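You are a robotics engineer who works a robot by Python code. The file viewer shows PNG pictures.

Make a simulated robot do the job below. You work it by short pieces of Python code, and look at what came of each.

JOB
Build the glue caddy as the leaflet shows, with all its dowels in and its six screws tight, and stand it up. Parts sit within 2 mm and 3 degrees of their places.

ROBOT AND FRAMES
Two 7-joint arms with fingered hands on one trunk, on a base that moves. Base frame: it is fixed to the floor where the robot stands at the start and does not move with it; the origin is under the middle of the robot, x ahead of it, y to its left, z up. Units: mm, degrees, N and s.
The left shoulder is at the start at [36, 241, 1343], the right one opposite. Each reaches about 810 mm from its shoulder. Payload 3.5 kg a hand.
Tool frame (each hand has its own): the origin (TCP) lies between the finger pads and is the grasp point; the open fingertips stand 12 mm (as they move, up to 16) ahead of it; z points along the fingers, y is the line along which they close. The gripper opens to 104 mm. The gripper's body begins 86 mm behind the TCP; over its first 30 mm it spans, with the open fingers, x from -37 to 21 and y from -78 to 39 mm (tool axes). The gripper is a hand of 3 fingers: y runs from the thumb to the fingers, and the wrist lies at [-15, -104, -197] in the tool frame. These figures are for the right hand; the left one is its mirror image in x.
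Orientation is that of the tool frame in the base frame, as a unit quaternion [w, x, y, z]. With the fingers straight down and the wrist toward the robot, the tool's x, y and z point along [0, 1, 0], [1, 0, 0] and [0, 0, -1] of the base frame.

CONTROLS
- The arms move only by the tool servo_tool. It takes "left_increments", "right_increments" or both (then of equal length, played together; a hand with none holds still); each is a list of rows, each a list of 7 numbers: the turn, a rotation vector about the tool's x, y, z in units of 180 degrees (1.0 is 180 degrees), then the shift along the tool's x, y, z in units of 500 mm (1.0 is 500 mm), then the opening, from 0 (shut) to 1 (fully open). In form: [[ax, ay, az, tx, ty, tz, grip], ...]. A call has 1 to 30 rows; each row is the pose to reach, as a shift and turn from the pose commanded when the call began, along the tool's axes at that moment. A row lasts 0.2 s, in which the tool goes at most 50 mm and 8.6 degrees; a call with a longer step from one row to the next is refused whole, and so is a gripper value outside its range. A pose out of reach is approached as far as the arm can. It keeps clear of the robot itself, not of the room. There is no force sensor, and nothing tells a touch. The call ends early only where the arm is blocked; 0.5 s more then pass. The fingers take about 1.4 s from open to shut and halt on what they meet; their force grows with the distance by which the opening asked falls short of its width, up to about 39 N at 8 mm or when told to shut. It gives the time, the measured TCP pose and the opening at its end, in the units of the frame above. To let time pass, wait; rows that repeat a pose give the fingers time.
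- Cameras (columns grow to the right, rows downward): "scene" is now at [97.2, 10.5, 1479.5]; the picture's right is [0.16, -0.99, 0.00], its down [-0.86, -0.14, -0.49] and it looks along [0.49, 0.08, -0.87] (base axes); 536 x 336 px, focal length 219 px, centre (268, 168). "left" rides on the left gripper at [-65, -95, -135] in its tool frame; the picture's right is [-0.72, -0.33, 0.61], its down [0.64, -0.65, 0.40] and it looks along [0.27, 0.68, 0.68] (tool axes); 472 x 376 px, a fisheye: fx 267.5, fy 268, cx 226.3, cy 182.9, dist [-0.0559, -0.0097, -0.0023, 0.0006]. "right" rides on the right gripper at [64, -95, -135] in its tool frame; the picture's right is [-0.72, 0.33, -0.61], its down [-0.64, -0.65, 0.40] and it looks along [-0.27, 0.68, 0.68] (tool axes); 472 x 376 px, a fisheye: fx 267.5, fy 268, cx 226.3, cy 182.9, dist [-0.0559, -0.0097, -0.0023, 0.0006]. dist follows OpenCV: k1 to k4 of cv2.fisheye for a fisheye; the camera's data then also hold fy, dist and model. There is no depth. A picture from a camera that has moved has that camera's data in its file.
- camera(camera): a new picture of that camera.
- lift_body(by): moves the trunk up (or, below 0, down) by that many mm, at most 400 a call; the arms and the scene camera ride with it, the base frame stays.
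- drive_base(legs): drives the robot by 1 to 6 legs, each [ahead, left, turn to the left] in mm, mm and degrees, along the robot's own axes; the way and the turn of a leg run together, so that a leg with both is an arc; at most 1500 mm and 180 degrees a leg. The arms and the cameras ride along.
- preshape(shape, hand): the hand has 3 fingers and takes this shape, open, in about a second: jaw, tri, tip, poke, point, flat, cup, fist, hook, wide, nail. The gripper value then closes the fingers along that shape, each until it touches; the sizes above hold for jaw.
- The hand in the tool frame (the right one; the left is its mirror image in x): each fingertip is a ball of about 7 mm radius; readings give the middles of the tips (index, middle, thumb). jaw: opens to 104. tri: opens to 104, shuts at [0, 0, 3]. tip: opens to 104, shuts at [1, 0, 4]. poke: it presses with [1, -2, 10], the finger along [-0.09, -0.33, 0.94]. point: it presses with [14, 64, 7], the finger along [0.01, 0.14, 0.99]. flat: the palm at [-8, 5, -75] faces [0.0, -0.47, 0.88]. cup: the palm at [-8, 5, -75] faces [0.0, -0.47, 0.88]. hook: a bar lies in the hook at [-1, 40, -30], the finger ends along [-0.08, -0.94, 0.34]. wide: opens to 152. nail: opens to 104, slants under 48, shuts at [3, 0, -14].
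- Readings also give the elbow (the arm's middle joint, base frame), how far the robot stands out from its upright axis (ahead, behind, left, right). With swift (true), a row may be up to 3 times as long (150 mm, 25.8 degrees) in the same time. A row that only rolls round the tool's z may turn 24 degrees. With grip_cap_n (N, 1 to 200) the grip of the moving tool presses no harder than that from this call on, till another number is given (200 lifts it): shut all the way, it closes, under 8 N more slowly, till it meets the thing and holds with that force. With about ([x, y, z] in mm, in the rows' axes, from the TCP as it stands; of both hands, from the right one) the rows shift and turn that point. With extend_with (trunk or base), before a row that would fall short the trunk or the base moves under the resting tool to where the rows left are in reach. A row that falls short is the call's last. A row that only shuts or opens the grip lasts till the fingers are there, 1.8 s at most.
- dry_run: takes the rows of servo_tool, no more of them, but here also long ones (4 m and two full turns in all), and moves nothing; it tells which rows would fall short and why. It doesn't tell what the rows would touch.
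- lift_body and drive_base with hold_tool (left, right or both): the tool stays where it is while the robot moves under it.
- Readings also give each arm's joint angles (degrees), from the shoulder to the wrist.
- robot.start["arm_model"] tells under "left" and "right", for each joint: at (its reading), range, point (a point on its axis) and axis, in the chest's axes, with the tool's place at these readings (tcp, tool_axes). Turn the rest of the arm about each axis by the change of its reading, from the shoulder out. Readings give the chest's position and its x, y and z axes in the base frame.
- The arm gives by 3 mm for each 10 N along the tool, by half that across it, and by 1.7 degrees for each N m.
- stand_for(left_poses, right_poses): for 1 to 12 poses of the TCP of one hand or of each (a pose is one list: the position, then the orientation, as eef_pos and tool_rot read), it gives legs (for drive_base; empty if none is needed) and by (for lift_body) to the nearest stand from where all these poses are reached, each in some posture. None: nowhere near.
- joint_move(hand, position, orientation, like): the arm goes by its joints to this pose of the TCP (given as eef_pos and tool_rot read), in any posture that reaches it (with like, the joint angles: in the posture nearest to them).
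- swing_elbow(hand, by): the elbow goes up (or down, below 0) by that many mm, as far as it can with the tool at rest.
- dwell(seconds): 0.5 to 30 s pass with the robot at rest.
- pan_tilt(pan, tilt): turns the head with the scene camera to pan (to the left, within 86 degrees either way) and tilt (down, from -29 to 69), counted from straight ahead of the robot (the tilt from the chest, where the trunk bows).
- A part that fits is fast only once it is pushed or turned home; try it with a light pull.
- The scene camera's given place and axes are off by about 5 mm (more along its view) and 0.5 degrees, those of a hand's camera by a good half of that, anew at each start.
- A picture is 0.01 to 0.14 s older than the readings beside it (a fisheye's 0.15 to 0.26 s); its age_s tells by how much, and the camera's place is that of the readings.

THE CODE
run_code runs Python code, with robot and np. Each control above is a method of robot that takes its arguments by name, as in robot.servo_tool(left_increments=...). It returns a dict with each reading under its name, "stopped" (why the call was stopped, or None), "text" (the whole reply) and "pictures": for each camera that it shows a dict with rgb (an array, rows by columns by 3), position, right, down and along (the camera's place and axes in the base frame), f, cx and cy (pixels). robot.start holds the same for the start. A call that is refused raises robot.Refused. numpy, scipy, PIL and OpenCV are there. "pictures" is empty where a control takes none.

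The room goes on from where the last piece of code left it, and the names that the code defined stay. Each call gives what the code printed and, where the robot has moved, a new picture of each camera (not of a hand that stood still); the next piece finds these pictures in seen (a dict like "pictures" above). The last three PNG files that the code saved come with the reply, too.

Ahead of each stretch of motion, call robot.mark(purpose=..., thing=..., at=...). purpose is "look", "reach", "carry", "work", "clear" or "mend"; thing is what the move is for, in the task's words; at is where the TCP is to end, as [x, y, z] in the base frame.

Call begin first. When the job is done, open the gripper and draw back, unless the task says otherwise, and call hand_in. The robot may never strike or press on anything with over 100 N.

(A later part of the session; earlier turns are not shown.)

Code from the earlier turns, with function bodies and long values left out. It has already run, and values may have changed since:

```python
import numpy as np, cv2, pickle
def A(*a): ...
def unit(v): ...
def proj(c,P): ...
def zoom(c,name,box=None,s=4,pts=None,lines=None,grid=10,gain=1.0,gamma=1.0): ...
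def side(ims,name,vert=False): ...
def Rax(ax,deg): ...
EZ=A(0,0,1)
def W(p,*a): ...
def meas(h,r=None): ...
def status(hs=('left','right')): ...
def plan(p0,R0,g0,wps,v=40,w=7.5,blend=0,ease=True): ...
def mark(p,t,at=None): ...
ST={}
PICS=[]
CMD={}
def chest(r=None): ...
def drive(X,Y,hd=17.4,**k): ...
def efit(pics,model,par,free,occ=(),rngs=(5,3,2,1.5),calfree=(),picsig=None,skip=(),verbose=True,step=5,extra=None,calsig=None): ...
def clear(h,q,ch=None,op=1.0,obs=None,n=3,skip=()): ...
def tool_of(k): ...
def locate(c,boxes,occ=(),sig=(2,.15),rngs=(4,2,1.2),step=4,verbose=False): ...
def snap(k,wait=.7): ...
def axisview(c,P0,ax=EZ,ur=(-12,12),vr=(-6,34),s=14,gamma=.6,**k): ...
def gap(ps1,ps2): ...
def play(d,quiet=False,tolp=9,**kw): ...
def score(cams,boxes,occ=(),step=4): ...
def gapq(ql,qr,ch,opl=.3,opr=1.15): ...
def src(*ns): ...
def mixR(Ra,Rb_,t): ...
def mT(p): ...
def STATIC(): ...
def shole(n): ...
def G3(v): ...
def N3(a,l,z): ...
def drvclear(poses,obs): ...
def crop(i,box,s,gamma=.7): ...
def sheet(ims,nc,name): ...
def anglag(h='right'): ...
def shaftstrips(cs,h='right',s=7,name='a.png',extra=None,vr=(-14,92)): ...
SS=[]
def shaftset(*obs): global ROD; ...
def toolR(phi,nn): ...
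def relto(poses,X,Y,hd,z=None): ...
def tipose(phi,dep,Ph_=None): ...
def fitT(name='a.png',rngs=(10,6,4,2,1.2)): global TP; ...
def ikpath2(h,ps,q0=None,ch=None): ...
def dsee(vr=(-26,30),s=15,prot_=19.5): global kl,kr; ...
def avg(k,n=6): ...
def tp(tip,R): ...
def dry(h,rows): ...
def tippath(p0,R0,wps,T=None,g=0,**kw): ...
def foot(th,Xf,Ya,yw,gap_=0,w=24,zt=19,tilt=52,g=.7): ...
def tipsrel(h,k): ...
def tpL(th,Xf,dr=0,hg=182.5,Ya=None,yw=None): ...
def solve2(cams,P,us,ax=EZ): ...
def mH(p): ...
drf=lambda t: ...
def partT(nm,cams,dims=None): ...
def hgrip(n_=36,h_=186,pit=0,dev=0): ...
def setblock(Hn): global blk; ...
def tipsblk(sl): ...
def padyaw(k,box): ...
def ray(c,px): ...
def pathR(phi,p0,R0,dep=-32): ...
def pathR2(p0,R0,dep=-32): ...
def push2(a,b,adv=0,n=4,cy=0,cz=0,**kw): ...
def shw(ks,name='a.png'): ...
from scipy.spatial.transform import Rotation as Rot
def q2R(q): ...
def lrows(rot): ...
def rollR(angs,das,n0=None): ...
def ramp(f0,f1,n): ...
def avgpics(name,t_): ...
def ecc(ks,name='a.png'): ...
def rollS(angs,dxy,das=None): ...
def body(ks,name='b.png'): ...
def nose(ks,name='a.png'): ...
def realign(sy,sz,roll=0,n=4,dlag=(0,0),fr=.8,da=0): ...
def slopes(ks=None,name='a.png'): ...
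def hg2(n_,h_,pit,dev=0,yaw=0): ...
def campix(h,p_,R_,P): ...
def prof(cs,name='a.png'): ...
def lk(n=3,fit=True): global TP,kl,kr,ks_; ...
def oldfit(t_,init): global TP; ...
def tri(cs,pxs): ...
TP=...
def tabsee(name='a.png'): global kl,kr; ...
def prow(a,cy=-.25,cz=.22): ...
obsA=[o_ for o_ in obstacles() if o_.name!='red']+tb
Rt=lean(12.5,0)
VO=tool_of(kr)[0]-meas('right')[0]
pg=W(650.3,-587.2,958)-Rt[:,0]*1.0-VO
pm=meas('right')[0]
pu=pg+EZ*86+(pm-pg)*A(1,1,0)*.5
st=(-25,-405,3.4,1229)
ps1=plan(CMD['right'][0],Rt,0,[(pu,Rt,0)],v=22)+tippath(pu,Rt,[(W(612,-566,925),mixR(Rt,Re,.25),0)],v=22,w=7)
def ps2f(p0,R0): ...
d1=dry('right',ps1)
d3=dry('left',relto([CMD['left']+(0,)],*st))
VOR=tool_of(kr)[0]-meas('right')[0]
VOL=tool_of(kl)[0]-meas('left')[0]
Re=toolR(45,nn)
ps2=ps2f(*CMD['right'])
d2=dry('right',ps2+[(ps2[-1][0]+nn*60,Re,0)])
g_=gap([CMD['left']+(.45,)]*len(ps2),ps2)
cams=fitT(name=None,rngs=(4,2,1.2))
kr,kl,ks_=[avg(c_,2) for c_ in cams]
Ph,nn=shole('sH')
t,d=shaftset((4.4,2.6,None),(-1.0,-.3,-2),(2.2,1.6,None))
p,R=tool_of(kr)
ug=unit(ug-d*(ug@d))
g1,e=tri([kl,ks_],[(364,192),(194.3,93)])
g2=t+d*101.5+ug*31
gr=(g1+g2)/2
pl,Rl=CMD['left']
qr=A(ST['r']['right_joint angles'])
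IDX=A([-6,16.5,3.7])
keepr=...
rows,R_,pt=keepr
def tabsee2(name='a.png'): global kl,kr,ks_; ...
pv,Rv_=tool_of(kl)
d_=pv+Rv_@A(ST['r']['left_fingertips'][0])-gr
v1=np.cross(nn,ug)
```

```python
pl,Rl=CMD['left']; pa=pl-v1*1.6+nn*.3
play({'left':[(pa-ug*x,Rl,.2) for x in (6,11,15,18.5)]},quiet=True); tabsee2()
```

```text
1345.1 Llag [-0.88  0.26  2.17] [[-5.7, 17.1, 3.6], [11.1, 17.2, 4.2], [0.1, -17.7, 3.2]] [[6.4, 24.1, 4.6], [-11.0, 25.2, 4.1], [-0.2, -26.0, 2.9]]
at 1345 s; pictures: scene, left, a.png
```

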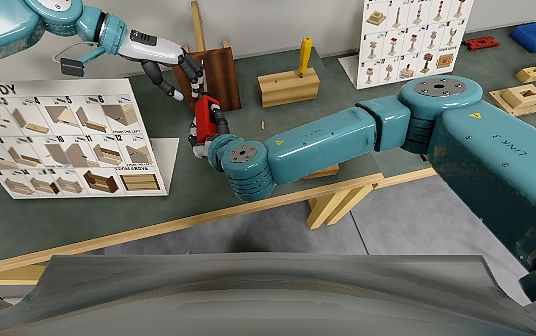

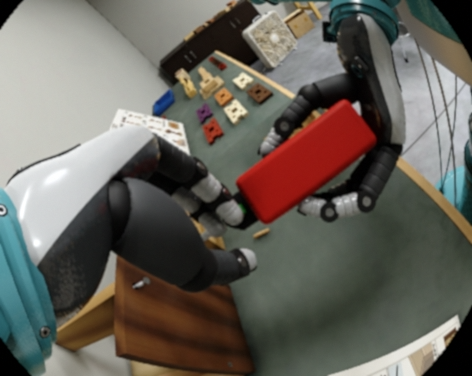

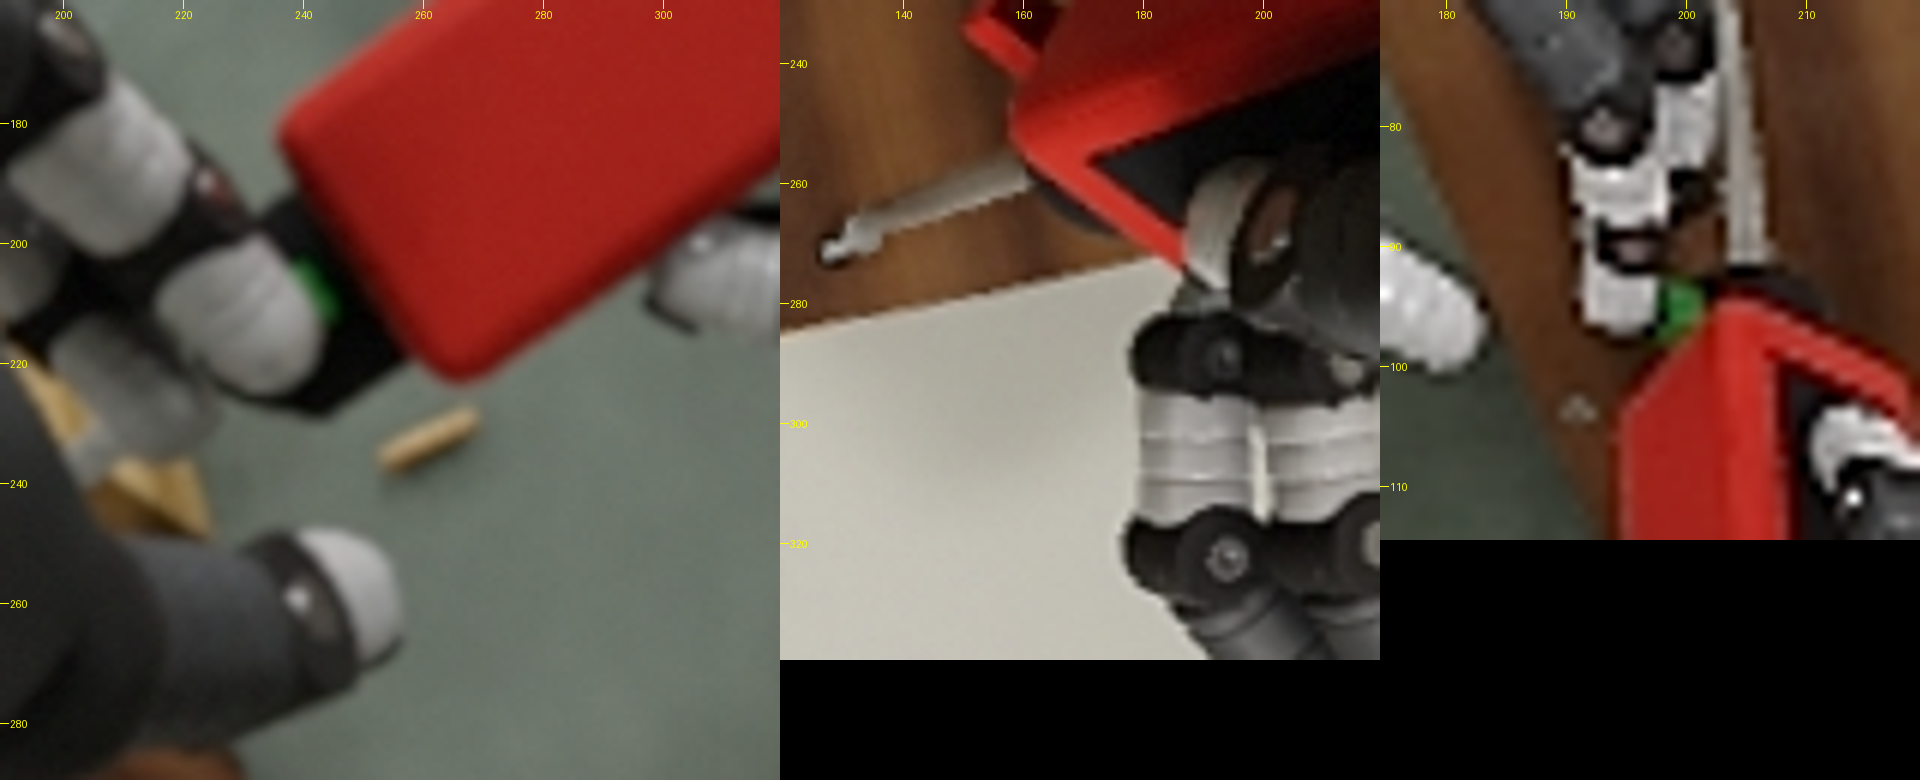

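```python
pl,Rl=CMD['left']; p_,R_=hg2(42,196,-5); p_=p_-VOL
rows=plan(pl,Rl,.2,[(pl+ug*14+EZ*6,Rl,.3),(p_+EZ*52-nn*70+np.cross(EZ,nn)*14,mixR(Rl,R_,.7),.42),(p_+EZ*40,R_,.42),(p_,R_,.42)],v=24,w=6,blend=12)
rr=ikpath2('left',rows); w_={}
for r_ in rr:
    for d_,a_,b_ in clear('left',r_[0],None,.42,obsA,n=4): w_[(a_,b_)]=min(d_,w_.get((a_,b_),999))
d1=dry('left',rows+[(p_-EZ*10+np.cross(EZ,nn)*12,R_,0)]); print(d1,sorted((v,k_) for k_,v in w_.items())[:4],rr[-1][0].round()); assert d1=='ok'
mark('mend','handle',p_)
play({'left':rows+[(p_,R_,.2),(p_,R_,0),(p_,R_,0),(p_-EZ*3,R_,0),(p_-EZ*6,R_,0)]},grip_cap_n=200)
def swv(name='a.png',n=3):
    global kr,kl,ks_,Ph,nn,TP
    pics=[avg(snap(k_),n) if k_=='left' else snap(k_) for k_ in ('right','left','scene')]
    TP,_,cams=efit(pics,mT,TP,dict(th=6,Xf=12,Ya=8,yw=5),rngs=(4,2,1.2),picsig=(1.5,.2),step=4,verbose=False); kr,kl,ks_=cams; Ph,nn=shole('sH')
    print(round(ST['r']['t'],1),round(score(cams,mT(TP))[0],2),{k:round(float(TP[k]),1) for k in ['th','Xf','Ya','yw']},'Llag',G3(meas('left')[0]-CMD['left'][0]),'Lw',G3(meas('left')[0]-Ph),ST['r']['left_fingertips'])
    partT('handle',cams); uv=proj(kl,Ph)
    if name: side([axisview(kl,Ph,-nn,ur=(-9,9),vr=(-4,30),s=20,lines=[A([Ph,Ph-nn*1])])[0],crop(kl,(int(uv[0]-14),int(uv[1]-34),int(uv[0]+40),int(uv[1]+14)),14,.65)],name)
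swv()
```

```text
('11, 12, 13, 14 ', 'the arm is stretched') [(5, ('thumb', 'handle')), (7, ('thumb', 'side')), (10, ('fing', 'side')), (19, ('fing', 'handle'))] [ 88.   5.  -6.  11.  43. -82. -84.]
Traceback (most recent call last):
  File "code735", line 6, in <module>
    d1=dry('left',rows+[(p_-EZ*10+np.cross(EZ,nn)*12,R_,0)]); print(d1,sorted((v,k_) for k_,v in w_.items())[:4],rr[-1][0].round()); assert d1=='ok'
                                                                                                                                            ^^^^^^^^
AssertionError
at 1345 s; pictures: scene
```

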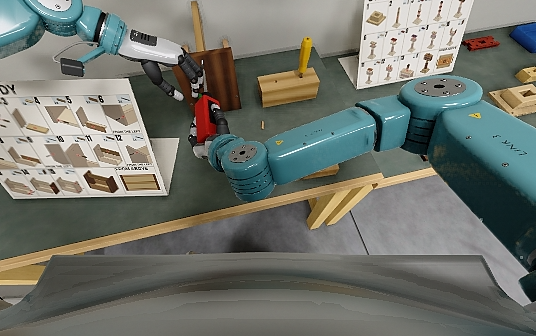

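```python
p_,R_=hg2(44,195,-18); p_=p_-VOL
rows=plan(pl,Rl,.2,[(pl+ug*14+EZ*6,Rl,.3),(p_+EZ*56-nn*75+np.cross(EZ,nn)*14,mixR(Rl,R_,.8),.42),(p_+EZ*40-nn*8,R_,.42),(p_,R_,.42)],v=24,w=6,blend=12)
rr=ikpath2('left',rows); w_={}
for r_ in rr:
    for d_,a_,b_ in clear('left',r_[0],None,.42,obsA,n=4): w_[(a_,b_)]=min(d_,w_.get((a_,b_),999))
d1=dry('left',rows+[(p_-EZ*10+np.cross(EZ,nn)*12,R_,0)]); print(d1,sorted((v,k_) for k_,v in w_.items())[:4],rr[-1][0].round()); assert d1=='ok'
mark('mend','handle',p_)
play({'left':rows+[(p_,R_,.2),(p_,R_,0),(p_,R_,0),(p_-EZ*3,R_,0),(p_-EZ*6,R_,0)]},grip_cap_n=200)
def swv(name='a.png',n=3):
    global kr,kl,ks_,Ph,nn,TP
    pics=[avg(snap(k_),n) if k_=='left' else snap(k_) for k_ in ('right','left','scene')]
    TP,_,cams=efit(pics,mT,TP,dict(th=6,Xf=12,Ya=8,yw=5),rngs=(4,2,1.2),picsig=(1.5,.2),step=4,verbose=False); kr,kl,ks_=cams; Ph,nn=shole('sH')
    print(round(ST['r']['t'],1),round(score(cams,mT(TP))[0],2),{k:round(float(TP[k]),1) for k in ['th','Xf','Ya','yw']},'Llag',G3(meas('left')[0]-CMD['left'][0]),'Lw',G3(meas('left')[0]-Ph),ST['r']['left_fingertips'])
    partT('handle',cams); uv=proj(kl,Ph)
    if name: side([axisview(kl,Ph,-nn,ur=(-9,9),vr=(-4,30),s=20,lines=[A([Ph,Ph-nn*1])])[0],crop(kl,(int(uv[0]-14),int(uv[1]-34),int(uv[0]+40),int(uv[1]+14)),14,.65)],name)
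swv()
```

```text
ok [(3, ('thumb', 'handle')), (5, ('fing', 'side')), (5, ('thumb', 'side')), (18, ('fing', 'handle'))] [ 78.  24. -54.  53.  83. -67. -66.]
left bench [ 671.78 -387.1   996.7 ] off [-1.46 -0.61  5.53] ang [-0.6  -0.28  0.16] open 14.0 q [92.7, 29.1, -90.6, 53.4, 114.0, -52.1, -68.4] elbow [ 392. -132. 1206.]
t 1350.0 robot bench [ -22.62 -405.59] head 3.8 chest z 1227.6 stopped None
1350.0 0.62 {'th': 90.0, 'Xf': 628.9, 'Ya': -385.2, 'yw': -0.8} Llag [-1.45 -0.64  5.53] Lw [42.93 -1.25  1.4 ] [[-6.0, 13.0, 3.0], [10.1, 13.3, 2.3], [-0.2, -12.6, 2.2]]
score [   0.62 1024.  ]
handle shift h,w,n [-0.75 -0.89  1.72] turn [0.   0.05 0.07]
at 1350 s; pictures: scene, left, a.png
```

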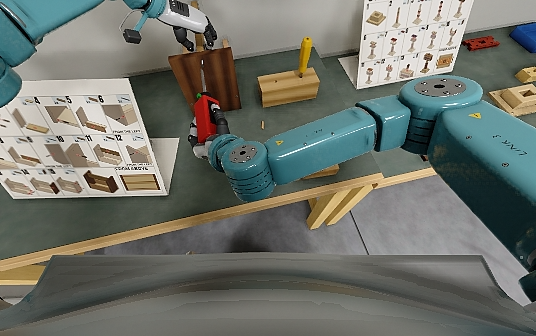

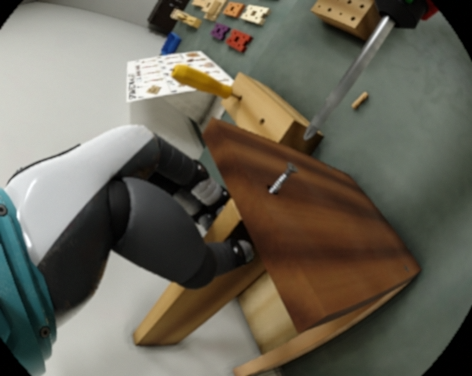

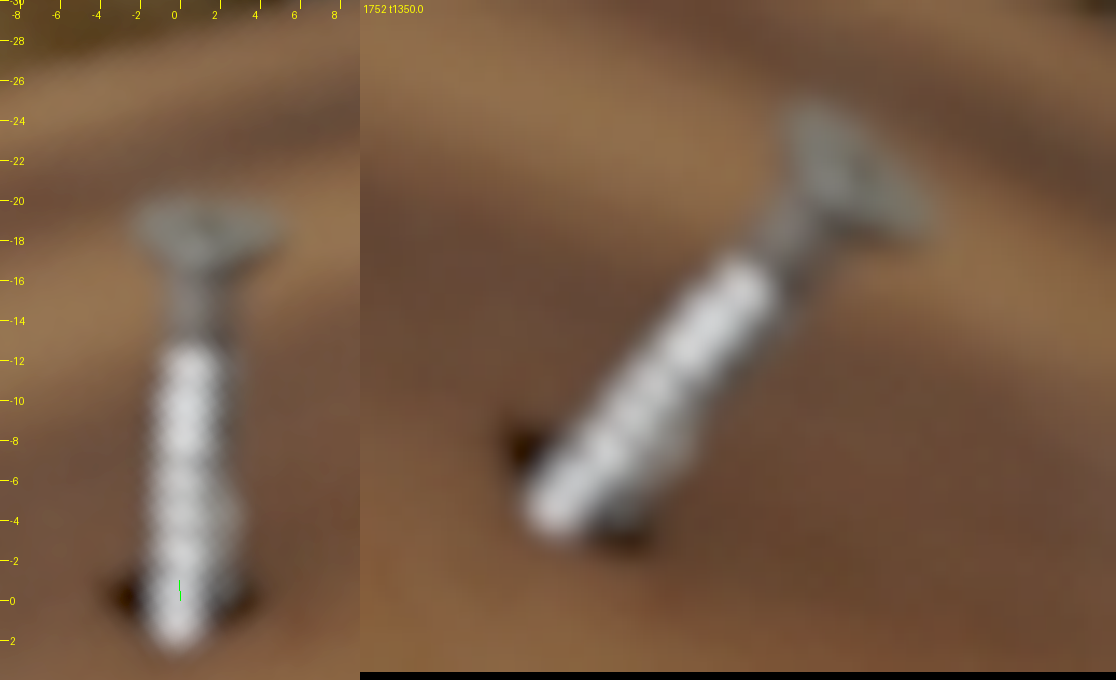

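```python
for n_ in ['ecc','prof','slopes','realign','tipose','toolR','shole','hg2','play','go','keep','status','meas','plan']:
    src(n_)
status()
```

```text
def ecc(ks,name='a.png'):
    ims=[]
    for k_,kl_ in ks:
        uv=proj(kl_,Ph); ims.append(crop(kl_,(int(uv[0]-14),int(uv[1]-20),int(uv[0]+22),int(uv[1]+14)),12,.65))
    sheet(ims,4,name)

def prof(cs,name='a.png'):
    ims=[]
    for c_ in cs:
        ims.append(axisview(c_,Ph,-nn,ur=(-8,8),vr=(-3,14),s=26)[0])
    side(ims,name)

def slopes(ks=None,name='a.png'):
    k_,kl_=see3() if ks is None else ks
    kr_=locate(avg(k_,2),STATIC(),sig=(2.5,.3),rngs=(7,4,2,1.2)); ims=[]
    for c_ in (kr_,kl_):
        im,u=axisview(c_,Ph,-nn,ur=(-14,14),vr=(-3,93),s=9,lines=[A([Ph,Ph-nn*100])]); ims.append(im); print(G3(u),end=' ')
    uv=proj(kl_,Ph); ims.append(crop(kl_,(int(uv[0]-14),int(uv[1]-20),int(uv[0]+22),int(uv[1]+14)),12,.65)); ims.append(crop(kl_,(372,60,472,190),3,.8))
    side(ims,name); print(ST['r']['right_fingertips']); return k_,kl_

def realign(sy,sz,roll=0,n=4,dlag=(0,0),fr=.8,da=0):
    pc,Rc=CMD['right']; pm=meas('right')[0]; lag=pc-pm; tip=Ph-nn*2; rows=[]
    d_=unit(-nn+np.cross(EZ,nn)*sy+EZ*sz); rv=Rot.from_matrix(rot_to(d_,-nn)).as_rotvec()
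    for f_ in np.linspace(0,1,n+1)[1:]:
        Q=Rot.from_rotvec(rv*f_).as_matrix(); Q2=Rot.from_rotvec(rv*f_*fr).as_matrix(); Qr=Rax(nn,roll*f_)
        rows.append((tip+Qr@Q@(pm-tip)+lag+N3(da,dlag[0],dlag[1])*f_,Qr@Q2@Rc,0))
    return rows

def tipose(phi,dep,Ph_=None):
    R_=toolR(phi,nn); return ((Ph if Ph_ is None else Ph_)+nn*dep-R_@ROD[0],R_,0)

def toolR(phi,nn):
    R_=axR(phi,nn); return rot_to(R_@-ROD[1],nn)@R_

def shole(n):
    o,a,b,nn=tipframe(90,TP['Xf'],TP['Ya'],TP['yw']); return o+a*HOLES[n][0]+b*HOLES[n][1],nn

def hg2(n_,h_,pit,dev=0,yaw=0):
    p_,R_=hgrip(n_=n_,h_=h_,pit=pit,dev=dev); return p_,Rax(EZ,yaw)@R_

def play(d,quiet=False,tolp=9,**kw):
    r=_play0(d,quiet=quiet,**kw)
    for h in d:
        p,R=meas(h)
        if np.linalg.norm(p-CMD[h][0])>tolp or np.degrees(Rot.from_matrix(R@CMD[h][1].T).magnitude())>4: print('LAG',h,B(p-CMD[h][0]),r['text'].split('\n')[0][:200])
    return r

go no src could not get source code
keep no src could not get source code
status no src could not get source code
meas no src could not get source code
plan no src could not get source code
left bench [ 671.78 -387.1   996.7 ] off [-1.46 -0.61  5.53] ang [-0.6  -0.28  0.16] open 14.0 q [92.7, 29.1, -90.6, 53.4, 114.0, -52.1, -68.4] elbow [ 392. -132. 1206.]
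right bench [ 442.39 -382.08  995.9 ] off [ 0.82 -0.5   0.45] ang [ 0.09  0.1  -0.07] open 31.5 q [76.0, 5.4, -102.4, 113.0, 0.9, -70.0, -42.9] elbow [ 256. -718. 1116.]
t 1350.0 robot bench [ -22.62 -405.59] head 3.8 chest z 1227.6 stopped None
at 1350 s; pictures: none, as the robot has not moved
```

```python
swv('b.png')
t,d=dsee(vr=(-30,85),s=8,prot_=19)
print(Ph,nn,G3(meas('right')[0]-Ph))
```

```text
1350.0 0.62 {'th': 90.0, 'Xf': 628.9, 'Ya': -385.2, 'yw': -0.8} Llag [-1.45 -0.64  5.53] Lw [42.9  -1.25  1.4 ] [[-6.0, 13.0, 3.0], [10.1, 13.3, 2.3], [-0.2, -12.6, 2.2]]
score [   0.62 1024.  ]
handle shift h,w,n [-0.71 -0.88  1.75] turn [0.   0.05 0.08]
tip [-36.82   2.18   5.67] [99.97 -0.08  2.53] lag [ 0.83 -0.49  0.45] [[4.8, 24.4, 4.5], [-11.0, 23.8, 3.9], [-0.2, -26.0, 2.9]]
[ 715.32 -179.52  995.3 ] [ 0.96  0.28 -0.  ] [-186.54    0.39    0.6 ]
at 1350 s; pictures: b.png, a.png
```

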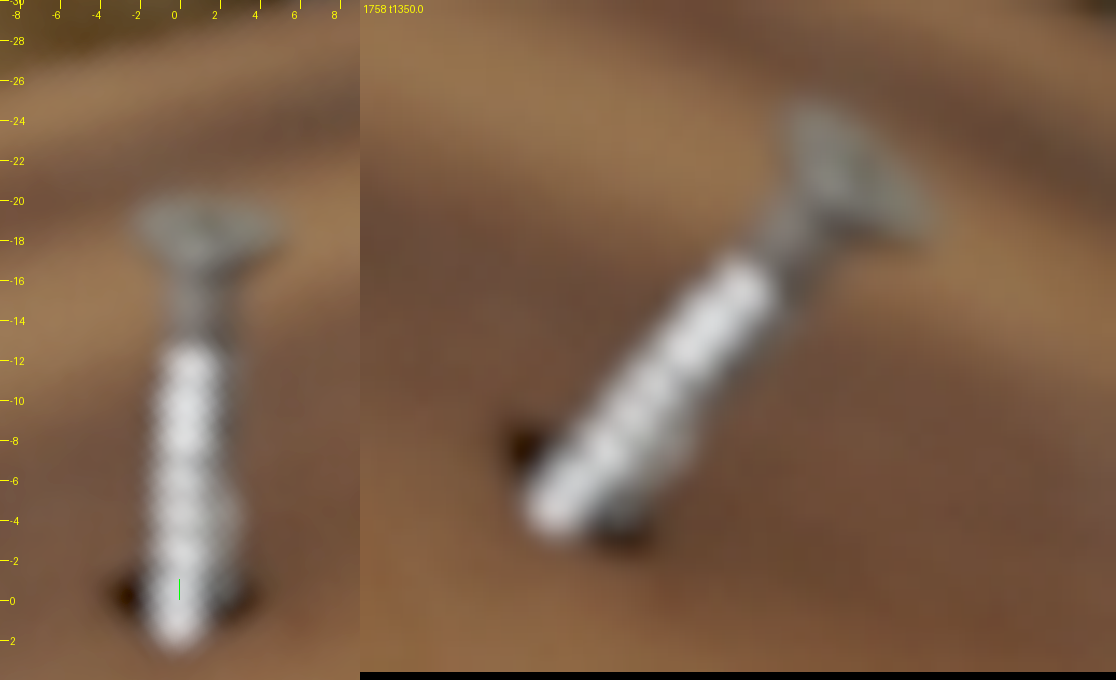

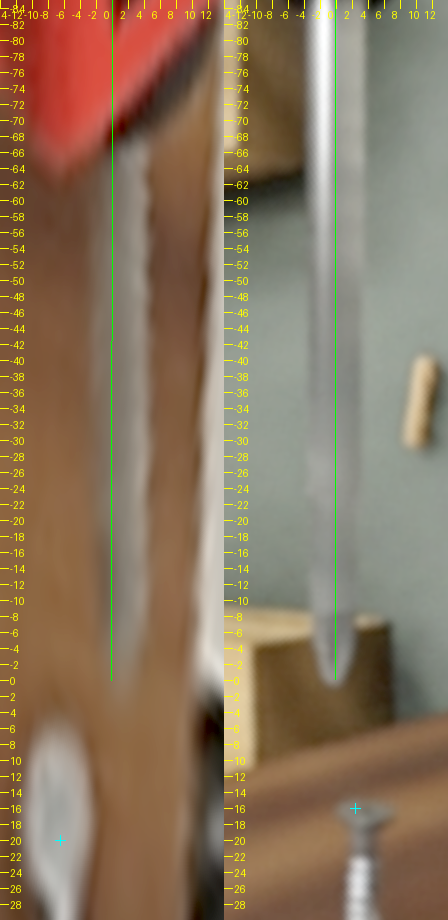

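```python
t,d=shaftset((1.0,1.0,None),(-.2,.2,.8))
print(G3(t-Ph),G3(-d*100), SS[0][1],G3(SS[0][1]),G3(SS[1][1]))
# head centre from both cameras
a1,u1=axisview(kr,Ph,-nn,ur=(-9,9),vr=(-4,34),s=20,lines=[A([Ph,Ph-nn*19])]); a2,u2=axisview(kl,Ph,-nn,ur=(-9,9),vr=(-4,34),s=20,lines=[A([Ph,Ph-nn*19])])
print(G3(u1),G3(u2)); side([a1,a2],'a.png')
pc,Rc=CMD['right']; pm,Rm=meas('right')
pg,Rg,_=tipose(45,-23.5); print(G3(pg-pm),np.degrees(Rot.from_matrix(Rg@Rm.T).as_rotvec()))
```

```text
ROD [ -4.   -3.5 148.8] [ 0.01  0.02 -1.  ]
[-37.81   2.73   6.55] [99.96 -0.64  2.65] [-0.08  0.19  0.98] [-0.02  0.2   0.98] [ 0.02  0.74 -0.67]
[0.   0.2  0.98] [ 0.    0.75 -0.66]
[14.13 -1.22 -2.25] [-0.45  1.22  0.33]
at 1350 s; pictures: a.png
```

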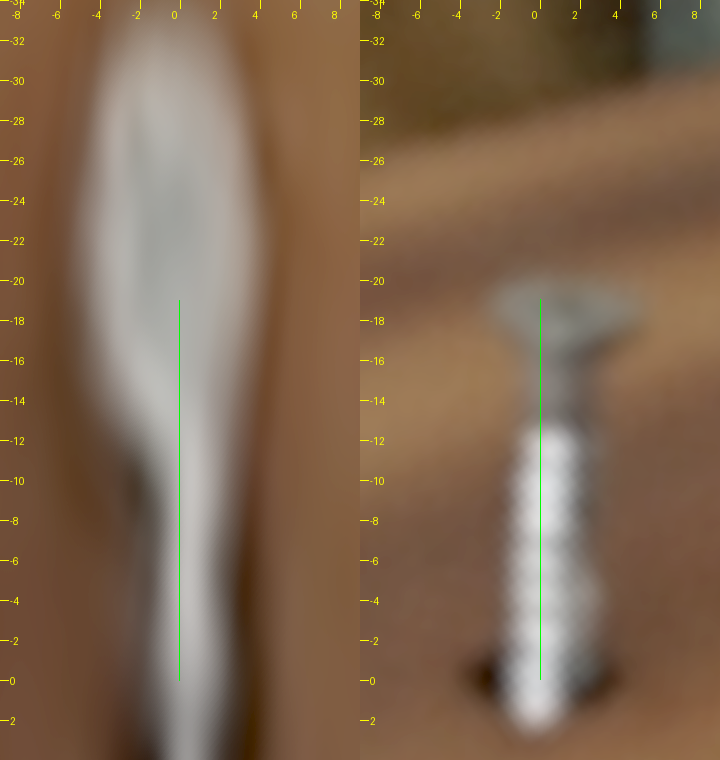

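```python
hd_=Ph+N3(0,1.0,-.7)
pg,Rg,_=tipose(45,-23.5,hd_); off=pc-pm
rows=[(pc+(pg-pc)*f_,mixR(Rc,Rg,f_),0) for f_ in (.35,.7,.92,1)]
assert dry('right',rows)=='ok'
mark('work','screw',pg)
play({'right':rows},quiet=True)
t,d=dsee(vr=(-12,30),s=18,prot_=19.5); print(G3(t-hd_))
```

```text
tip [-23.72   2.05  -0.01] [100.    -0.06   0.7 ] lag [ 0.07 -0.45 -0.25] [[4.8, 24.4, 4.5], [-11.0, 23.8, 3.9], [-0.2, -26.0, 2.9]]
[-23.72   1.05   0.69]
at 1351 s; pictures: scene, right, a.png
```

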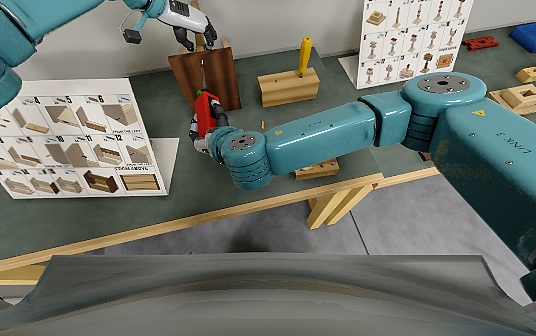

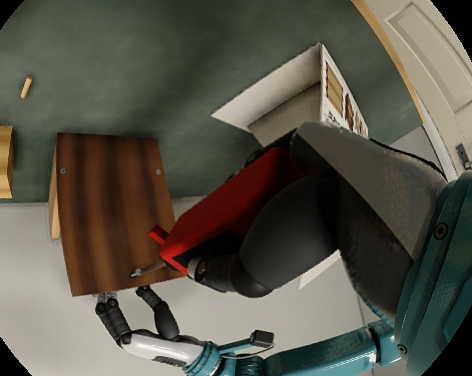

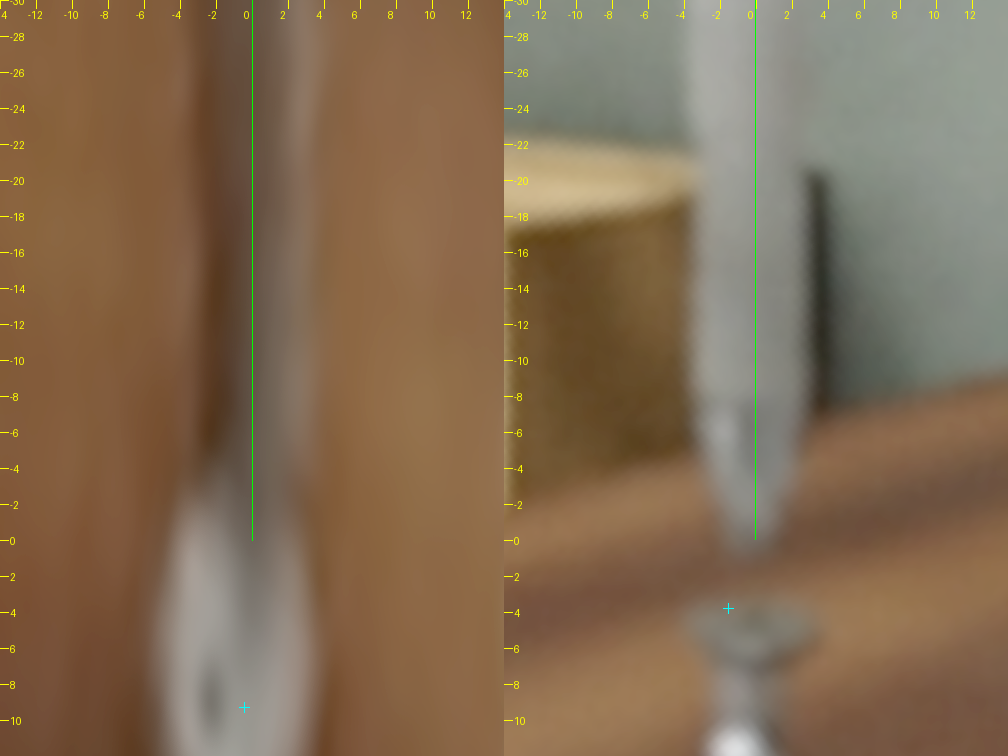

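```python
pc,Rc=CMD['right']
play({'right':[(pc+N3(2.5,-.7,-1.1),Rc,0),(pc+N3(5.5,-.7,-1.1),Rc,0),(pc+N3(8,-.6,-1.0),Rc,0)]},quiet=True)
t,d=dsee(vr=(-12,30),s=18,prot_=19.5); print(G3(t-hd_))
```

```text
tip [-16.79   3.09  -1.02] [100.    -0.25   0.83] lag [-2.76  1.74 -0.65] [[4.8, 24.4, 4.5], [-11.0, 23.8, 3.9], [-0.2, -26.0, 2.9]]
[-16.79   2.09  -0.32]
at 1353 s; pictures: scene, right, a.png
```

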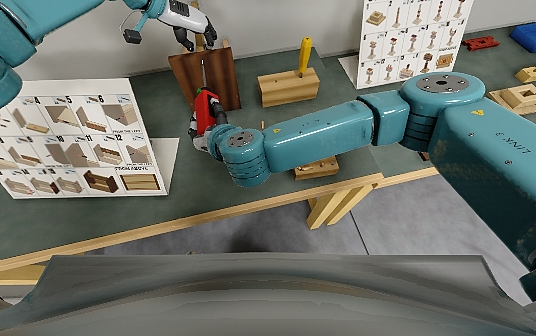

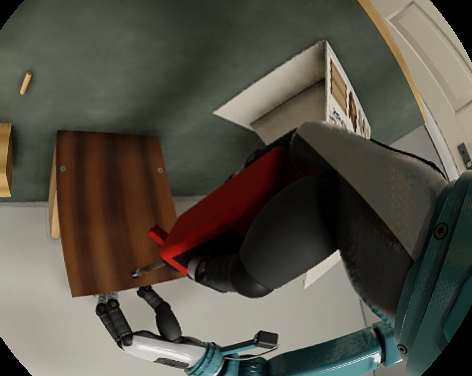

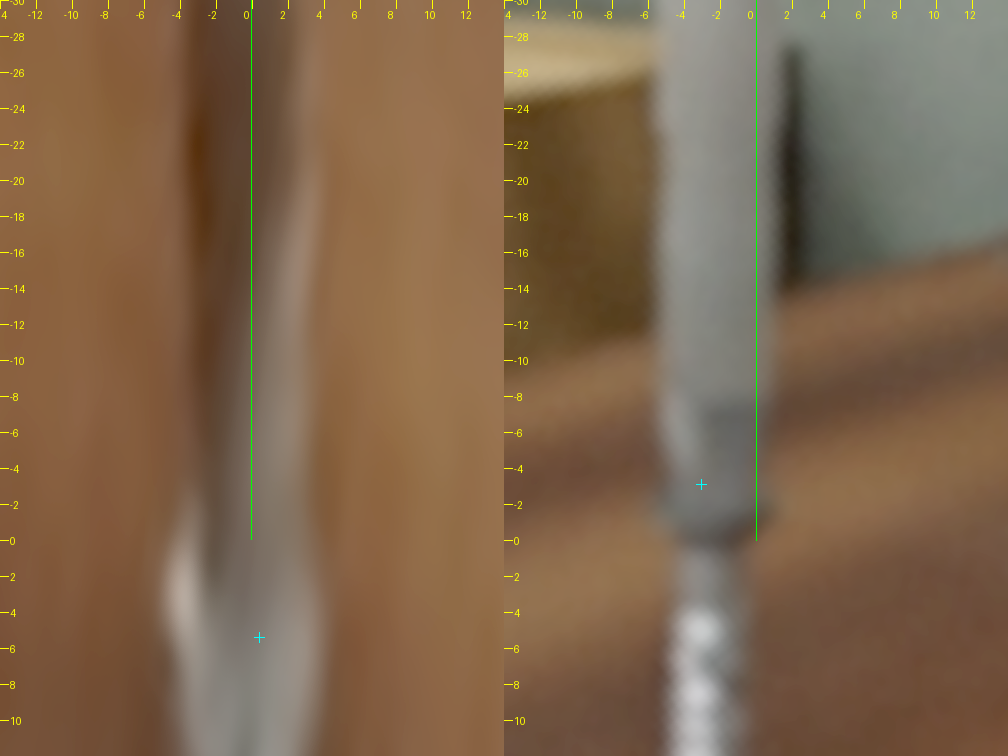

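```python
PR0=CMD['right']; PL0=CMD['left']; ML0=meas('left')[0]; MR0=meas('right')[0]
YL=np.cross(EZ,nn)
def push3(a,adv,ly,n=4,cy=-.22,cz=.25,lz=0,hold=0):
    p0=CMD['right'][0]; l_=max(0,a-adv); p1=PR0[0]+nn*a+(EZ*cz+YL*cy)*l_; q0=CMD['left'][0]; q1=PL0[0]+YL*ly+EZ*lz
    fs=list(np.linspace(0,1,n+1)[1:])+[1]*hold
    return play({'right':[(p0+(p1-p0)*f_,PR0[1],0) for f_ in fs],'left':[(q0+(q1-q0)*f_,PL0[1],0) for f_ in fs]},quiet=True,tolp=40,grip_cap_n=200)
def chk(name='a.png'):
    global kr,kl,ks_
    pics=[avg(snap(k_),3) if k_=='left' else snap(k_) for k_ in ('right','left','scene')]
    T_,_,cams=efit(pics,mT,TP,dict(th=6,Xf=12,Ya=8,yw=5),rngs=(4,2,1.2),picsig=(1.5,.2),step=4,verbose=False); kr,kl,ks_=cams
    TP.update(T_); P_h,n_h=shole('sH')
    print(round(ST['r']['t'],1),{k:round(float(TP[k]),1) for k in ['th','Xf','Ya','yw']},'R adv',round(float((meas('right')[0]-MR0)@nn),1),'lag',G3(meas('right')[0]-CMD['right'][0]),'ang',anglag(),ST['r']['right_fingertips'])
    print('L moved',G3(meas('left')[0]-ML0),'Llag',G3(meas('left')[0]-CMD['left'][0]),ST['r']['left_fingertips'])
    partT('handle',cams); uv=proj(kl,P_h)
    side([axisview(kl,P_h,-n_h,ur=(-9,9),vr=(-4,30),s=20,lines=[A([P_h,P_h-n_h*1])])[0],crop(kl,(int(uv[0]-14),int(uv[1]-34),int(uv[0]+40),int(uv[1]+14)),14,.65),axisview(kr,P_h,-n_h,ur=(-9,9),vr=(-4,30),s=20,lines=[A([P_h,P_h-n_h*1])])[0]],name)
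mark('work','screw',Ph-nn*150)
push3(10,6,1.5,n=4,hold=2); chk()
```

```text
1354.2 {'th': 90.1, 'Xf': 629.0, 'Ya': -385.2, 'yw': -0.9} R adv 5.7 lag [-7.05  1.13  0.15] ang [-0.11  0.03  0.03] [[8.3, 22.8, 4.1], [-9.5, 26.0, 3.5], [-3.2, -24.9, 2.6]]
L moved [ 0.   0.  -0.1] Llag [-1.67 -2.18  5.53] [[-6.0, 13.0, 3.0], [10.1, 13.3, 2.3], [-0.5, -11.8, 1.6]]
score [   0.63 1072.  ]
handle shift h,w,n [-0.52 -0.86  1.46] turn [0.08 0.24 0.59]
at 1355 s; pictures: scene, right, a.png
```

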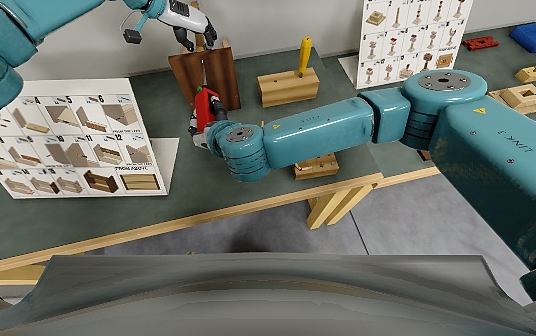

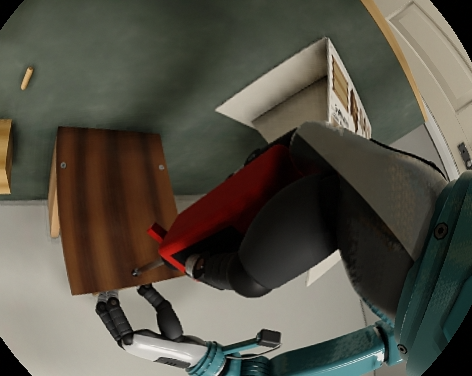

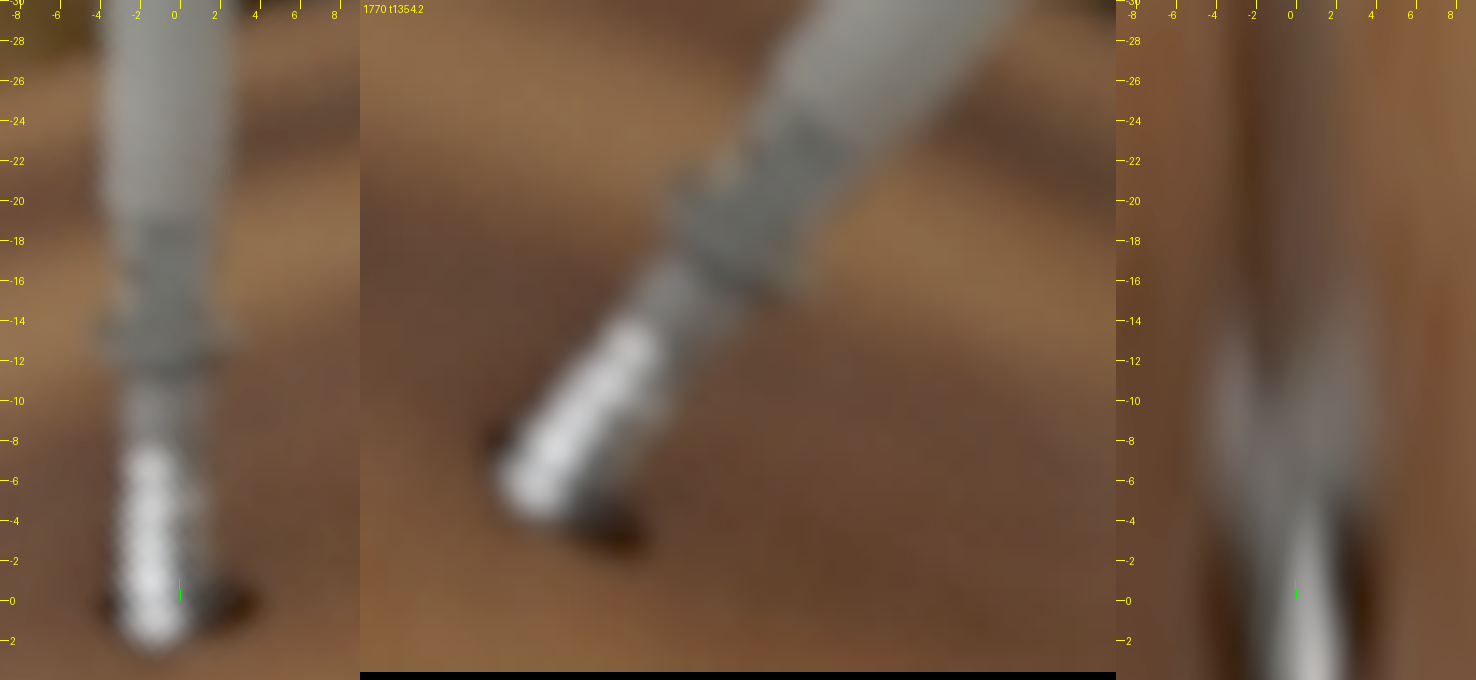

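```python
push3(13.5,9,4.5,n=3,hold=2); chk()
```

```text
1358.1 {'th': 90.1, 'Xf': 628.7, 'Ya': -385.0, 'yw': -0.8} R adv 10.5 lag [-5.78  2.54 -0.17] ang [-0.2  -0.08  0.16] [[6.3, 24.1, 3.9], [-11.2, 24.5, 3.9], [1.5, -26.5, 3.0]]
L moved [-0.11  0.34 -0.1 ] Llag [-1.77 -4.83  5.53] [[-5.3, 14.0, 3.6], [10.1, 13.3, 2.3], [-0.5, -11.8, 1.6]]
score [   0.64 1075.  ]
handle shift h,w,n [-0.47 -0.67  1.33] turn [0.   0.18 0.51]
at 1359 s; pictures: scene, right, a.png
```

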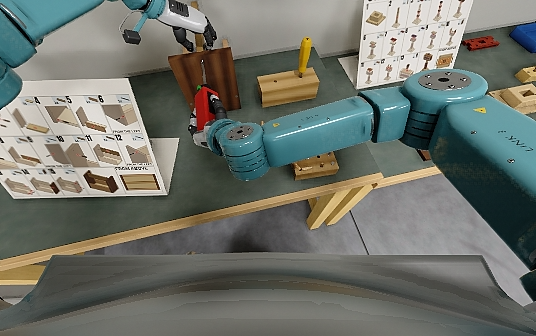

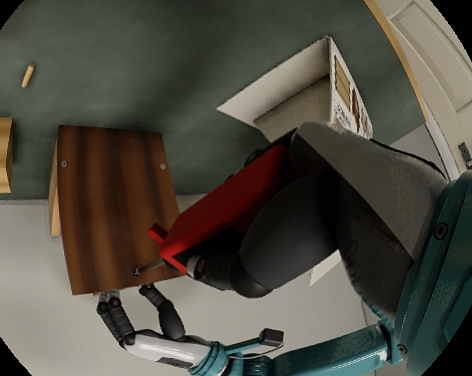

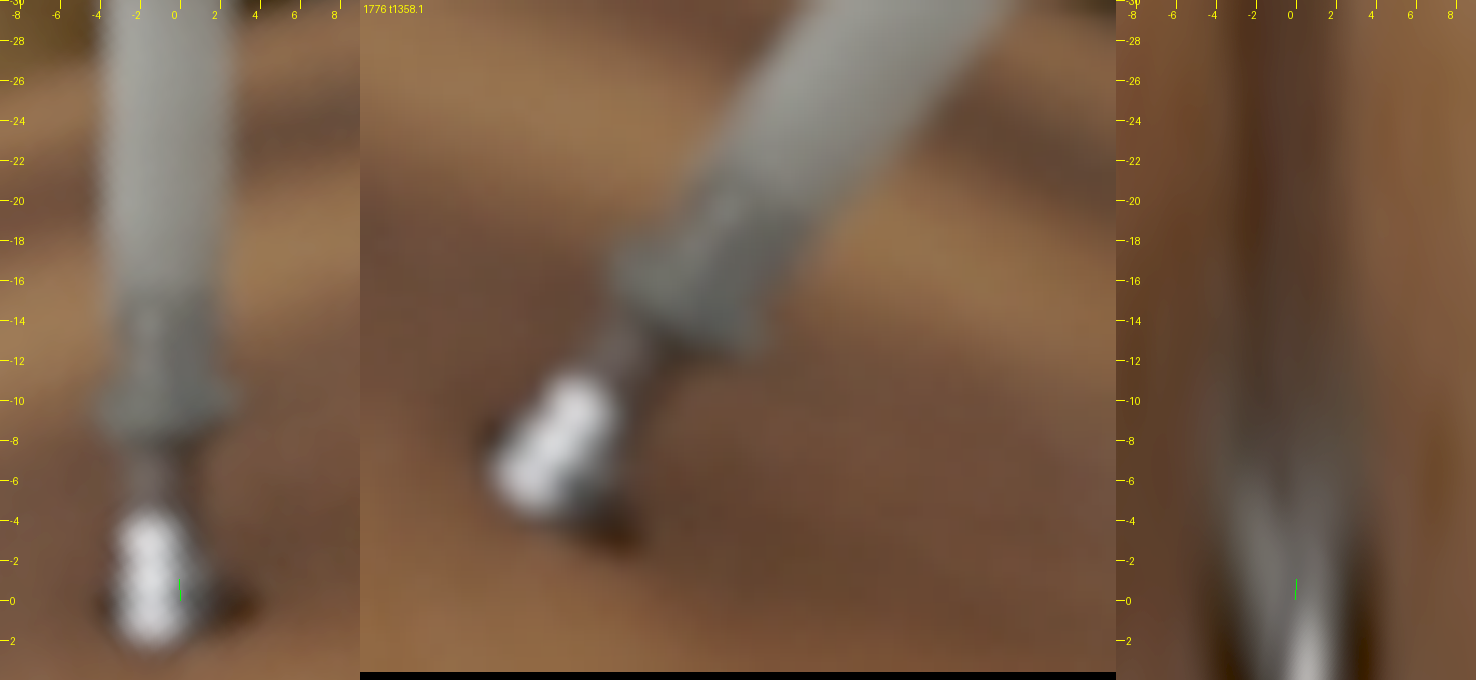

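```python
push3(11.8,10.5,5.0,n=2,hold=1); chk()
```

```text
1361.6 {'th': 90.1, 'Xf': 628.8, 'Ya': -384.7, 'yw': -0.9} R adv 11.7 lag [-2.83  1.15  0.83] ang [-0.39 -0.1  -0.16] [[6.3, 24.1, 3.9], [-10.5, 24.8, 3.4], [-0.9, -26.6, 2.2]]
L moved [-0.17  0.47  0.  ] Llag [-1.84 -5.21  5.63] [[-5.1, 12.7, 2.7], [10.1, 13.3, 2.3], [-0.5, -11.8, 1.6]]
score [   0.62 1071.  ]
handle shift h,w,n [-0.41 -0.65  1.25] turn [0.07 0.12 0.39]
at 1362 s; pictures: scene, a.png
```

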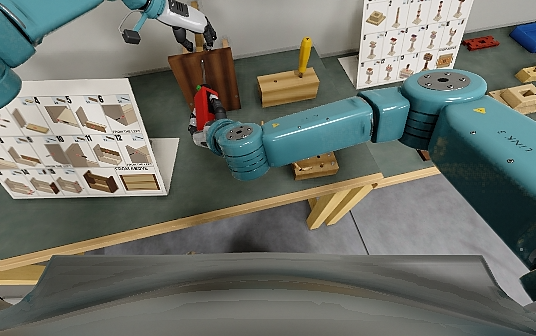

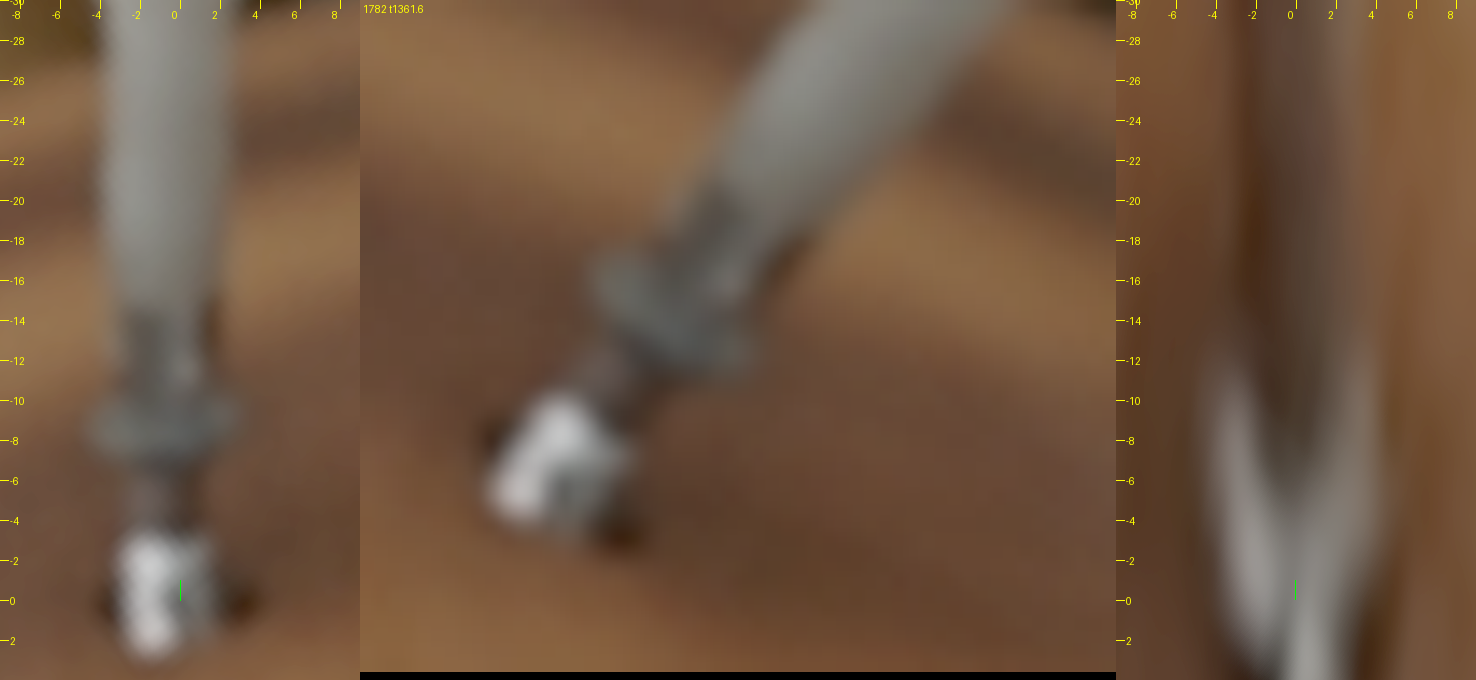

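```python
it=list(PICS.items() if isinstance(PICS,dict) else enumerate(PICS))
L_=[];last=None
for i,c_ in it:
    if c_['name']=='left' and 1150<c_['t']<1363 and c_['t']!=last:
        last=c_['t']; 
        uv=proj(c_,Ph); dist=np.linalg.norm(c_['position']-Ph)
        if dist<220 and 0<uv[0]<472 and 0<uv[1]<376: L_.append((i,round(c_['t'],1),round(dist)))
print(L_)
ims=[]
for i,t_,d_ in L_[:24]:
    c_=PICS[i]; uv=proj(c_,Ph); ims.append(crop(c_,(int(uv[0]-20),int(uv[1]-30),int(uv[0]+30),int(uv[1]+20)),6,.65))
sheet(ims,6,'a.png')
```

```text
[(1481, 1208.1, 176), (1484, 1209.6, 172), (1487, 1210.7, 153), (1490, 1212.3, 146), (1493, 1214.2, 146), (1496, 1215.6, 151), (1508, 1218.3, 151), (1520, 1219.3, 151), (1522, 1219.8, 152), (1524, 1221.0, 151), (1526, 1222.2, 151), (1528, 1223.0, 151), (1530, 1224.1, 152), (1532, 1224.9, 152), (1536, 1226.1, 152), (1538, 1226.9, 152), (1540, 1227.8, 151), (1542, 1229.0, 152), (1550, 1230.1, 152), (1552, 1231.4, 151), (1558, 1232.9, 151), (1574, 1234.4, 150), (1591, 1235.1, 151), (1593, 1236.5, 151), (1599, 1238.2, 151), (1601, 1239.6, 150), (1605, 1241.1, 150), (1609, 1242.6, 150), (1613, 1244.0, 152), (1620, 1249.2, 111), (1632, 1250.6, 108), (1638, 1251.8, 103), (1644, 1252.5, 102), (1654, 1253.8, 107), (1752, 1350.0, 158), (1766, 1351.1, 158), (1768, 1351.9, 158), (1770, 1354.2, 158), (1776, 1358.1, 157), (1782, 1361.6, 157)]
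at 1362 s; pictures: a.png
```

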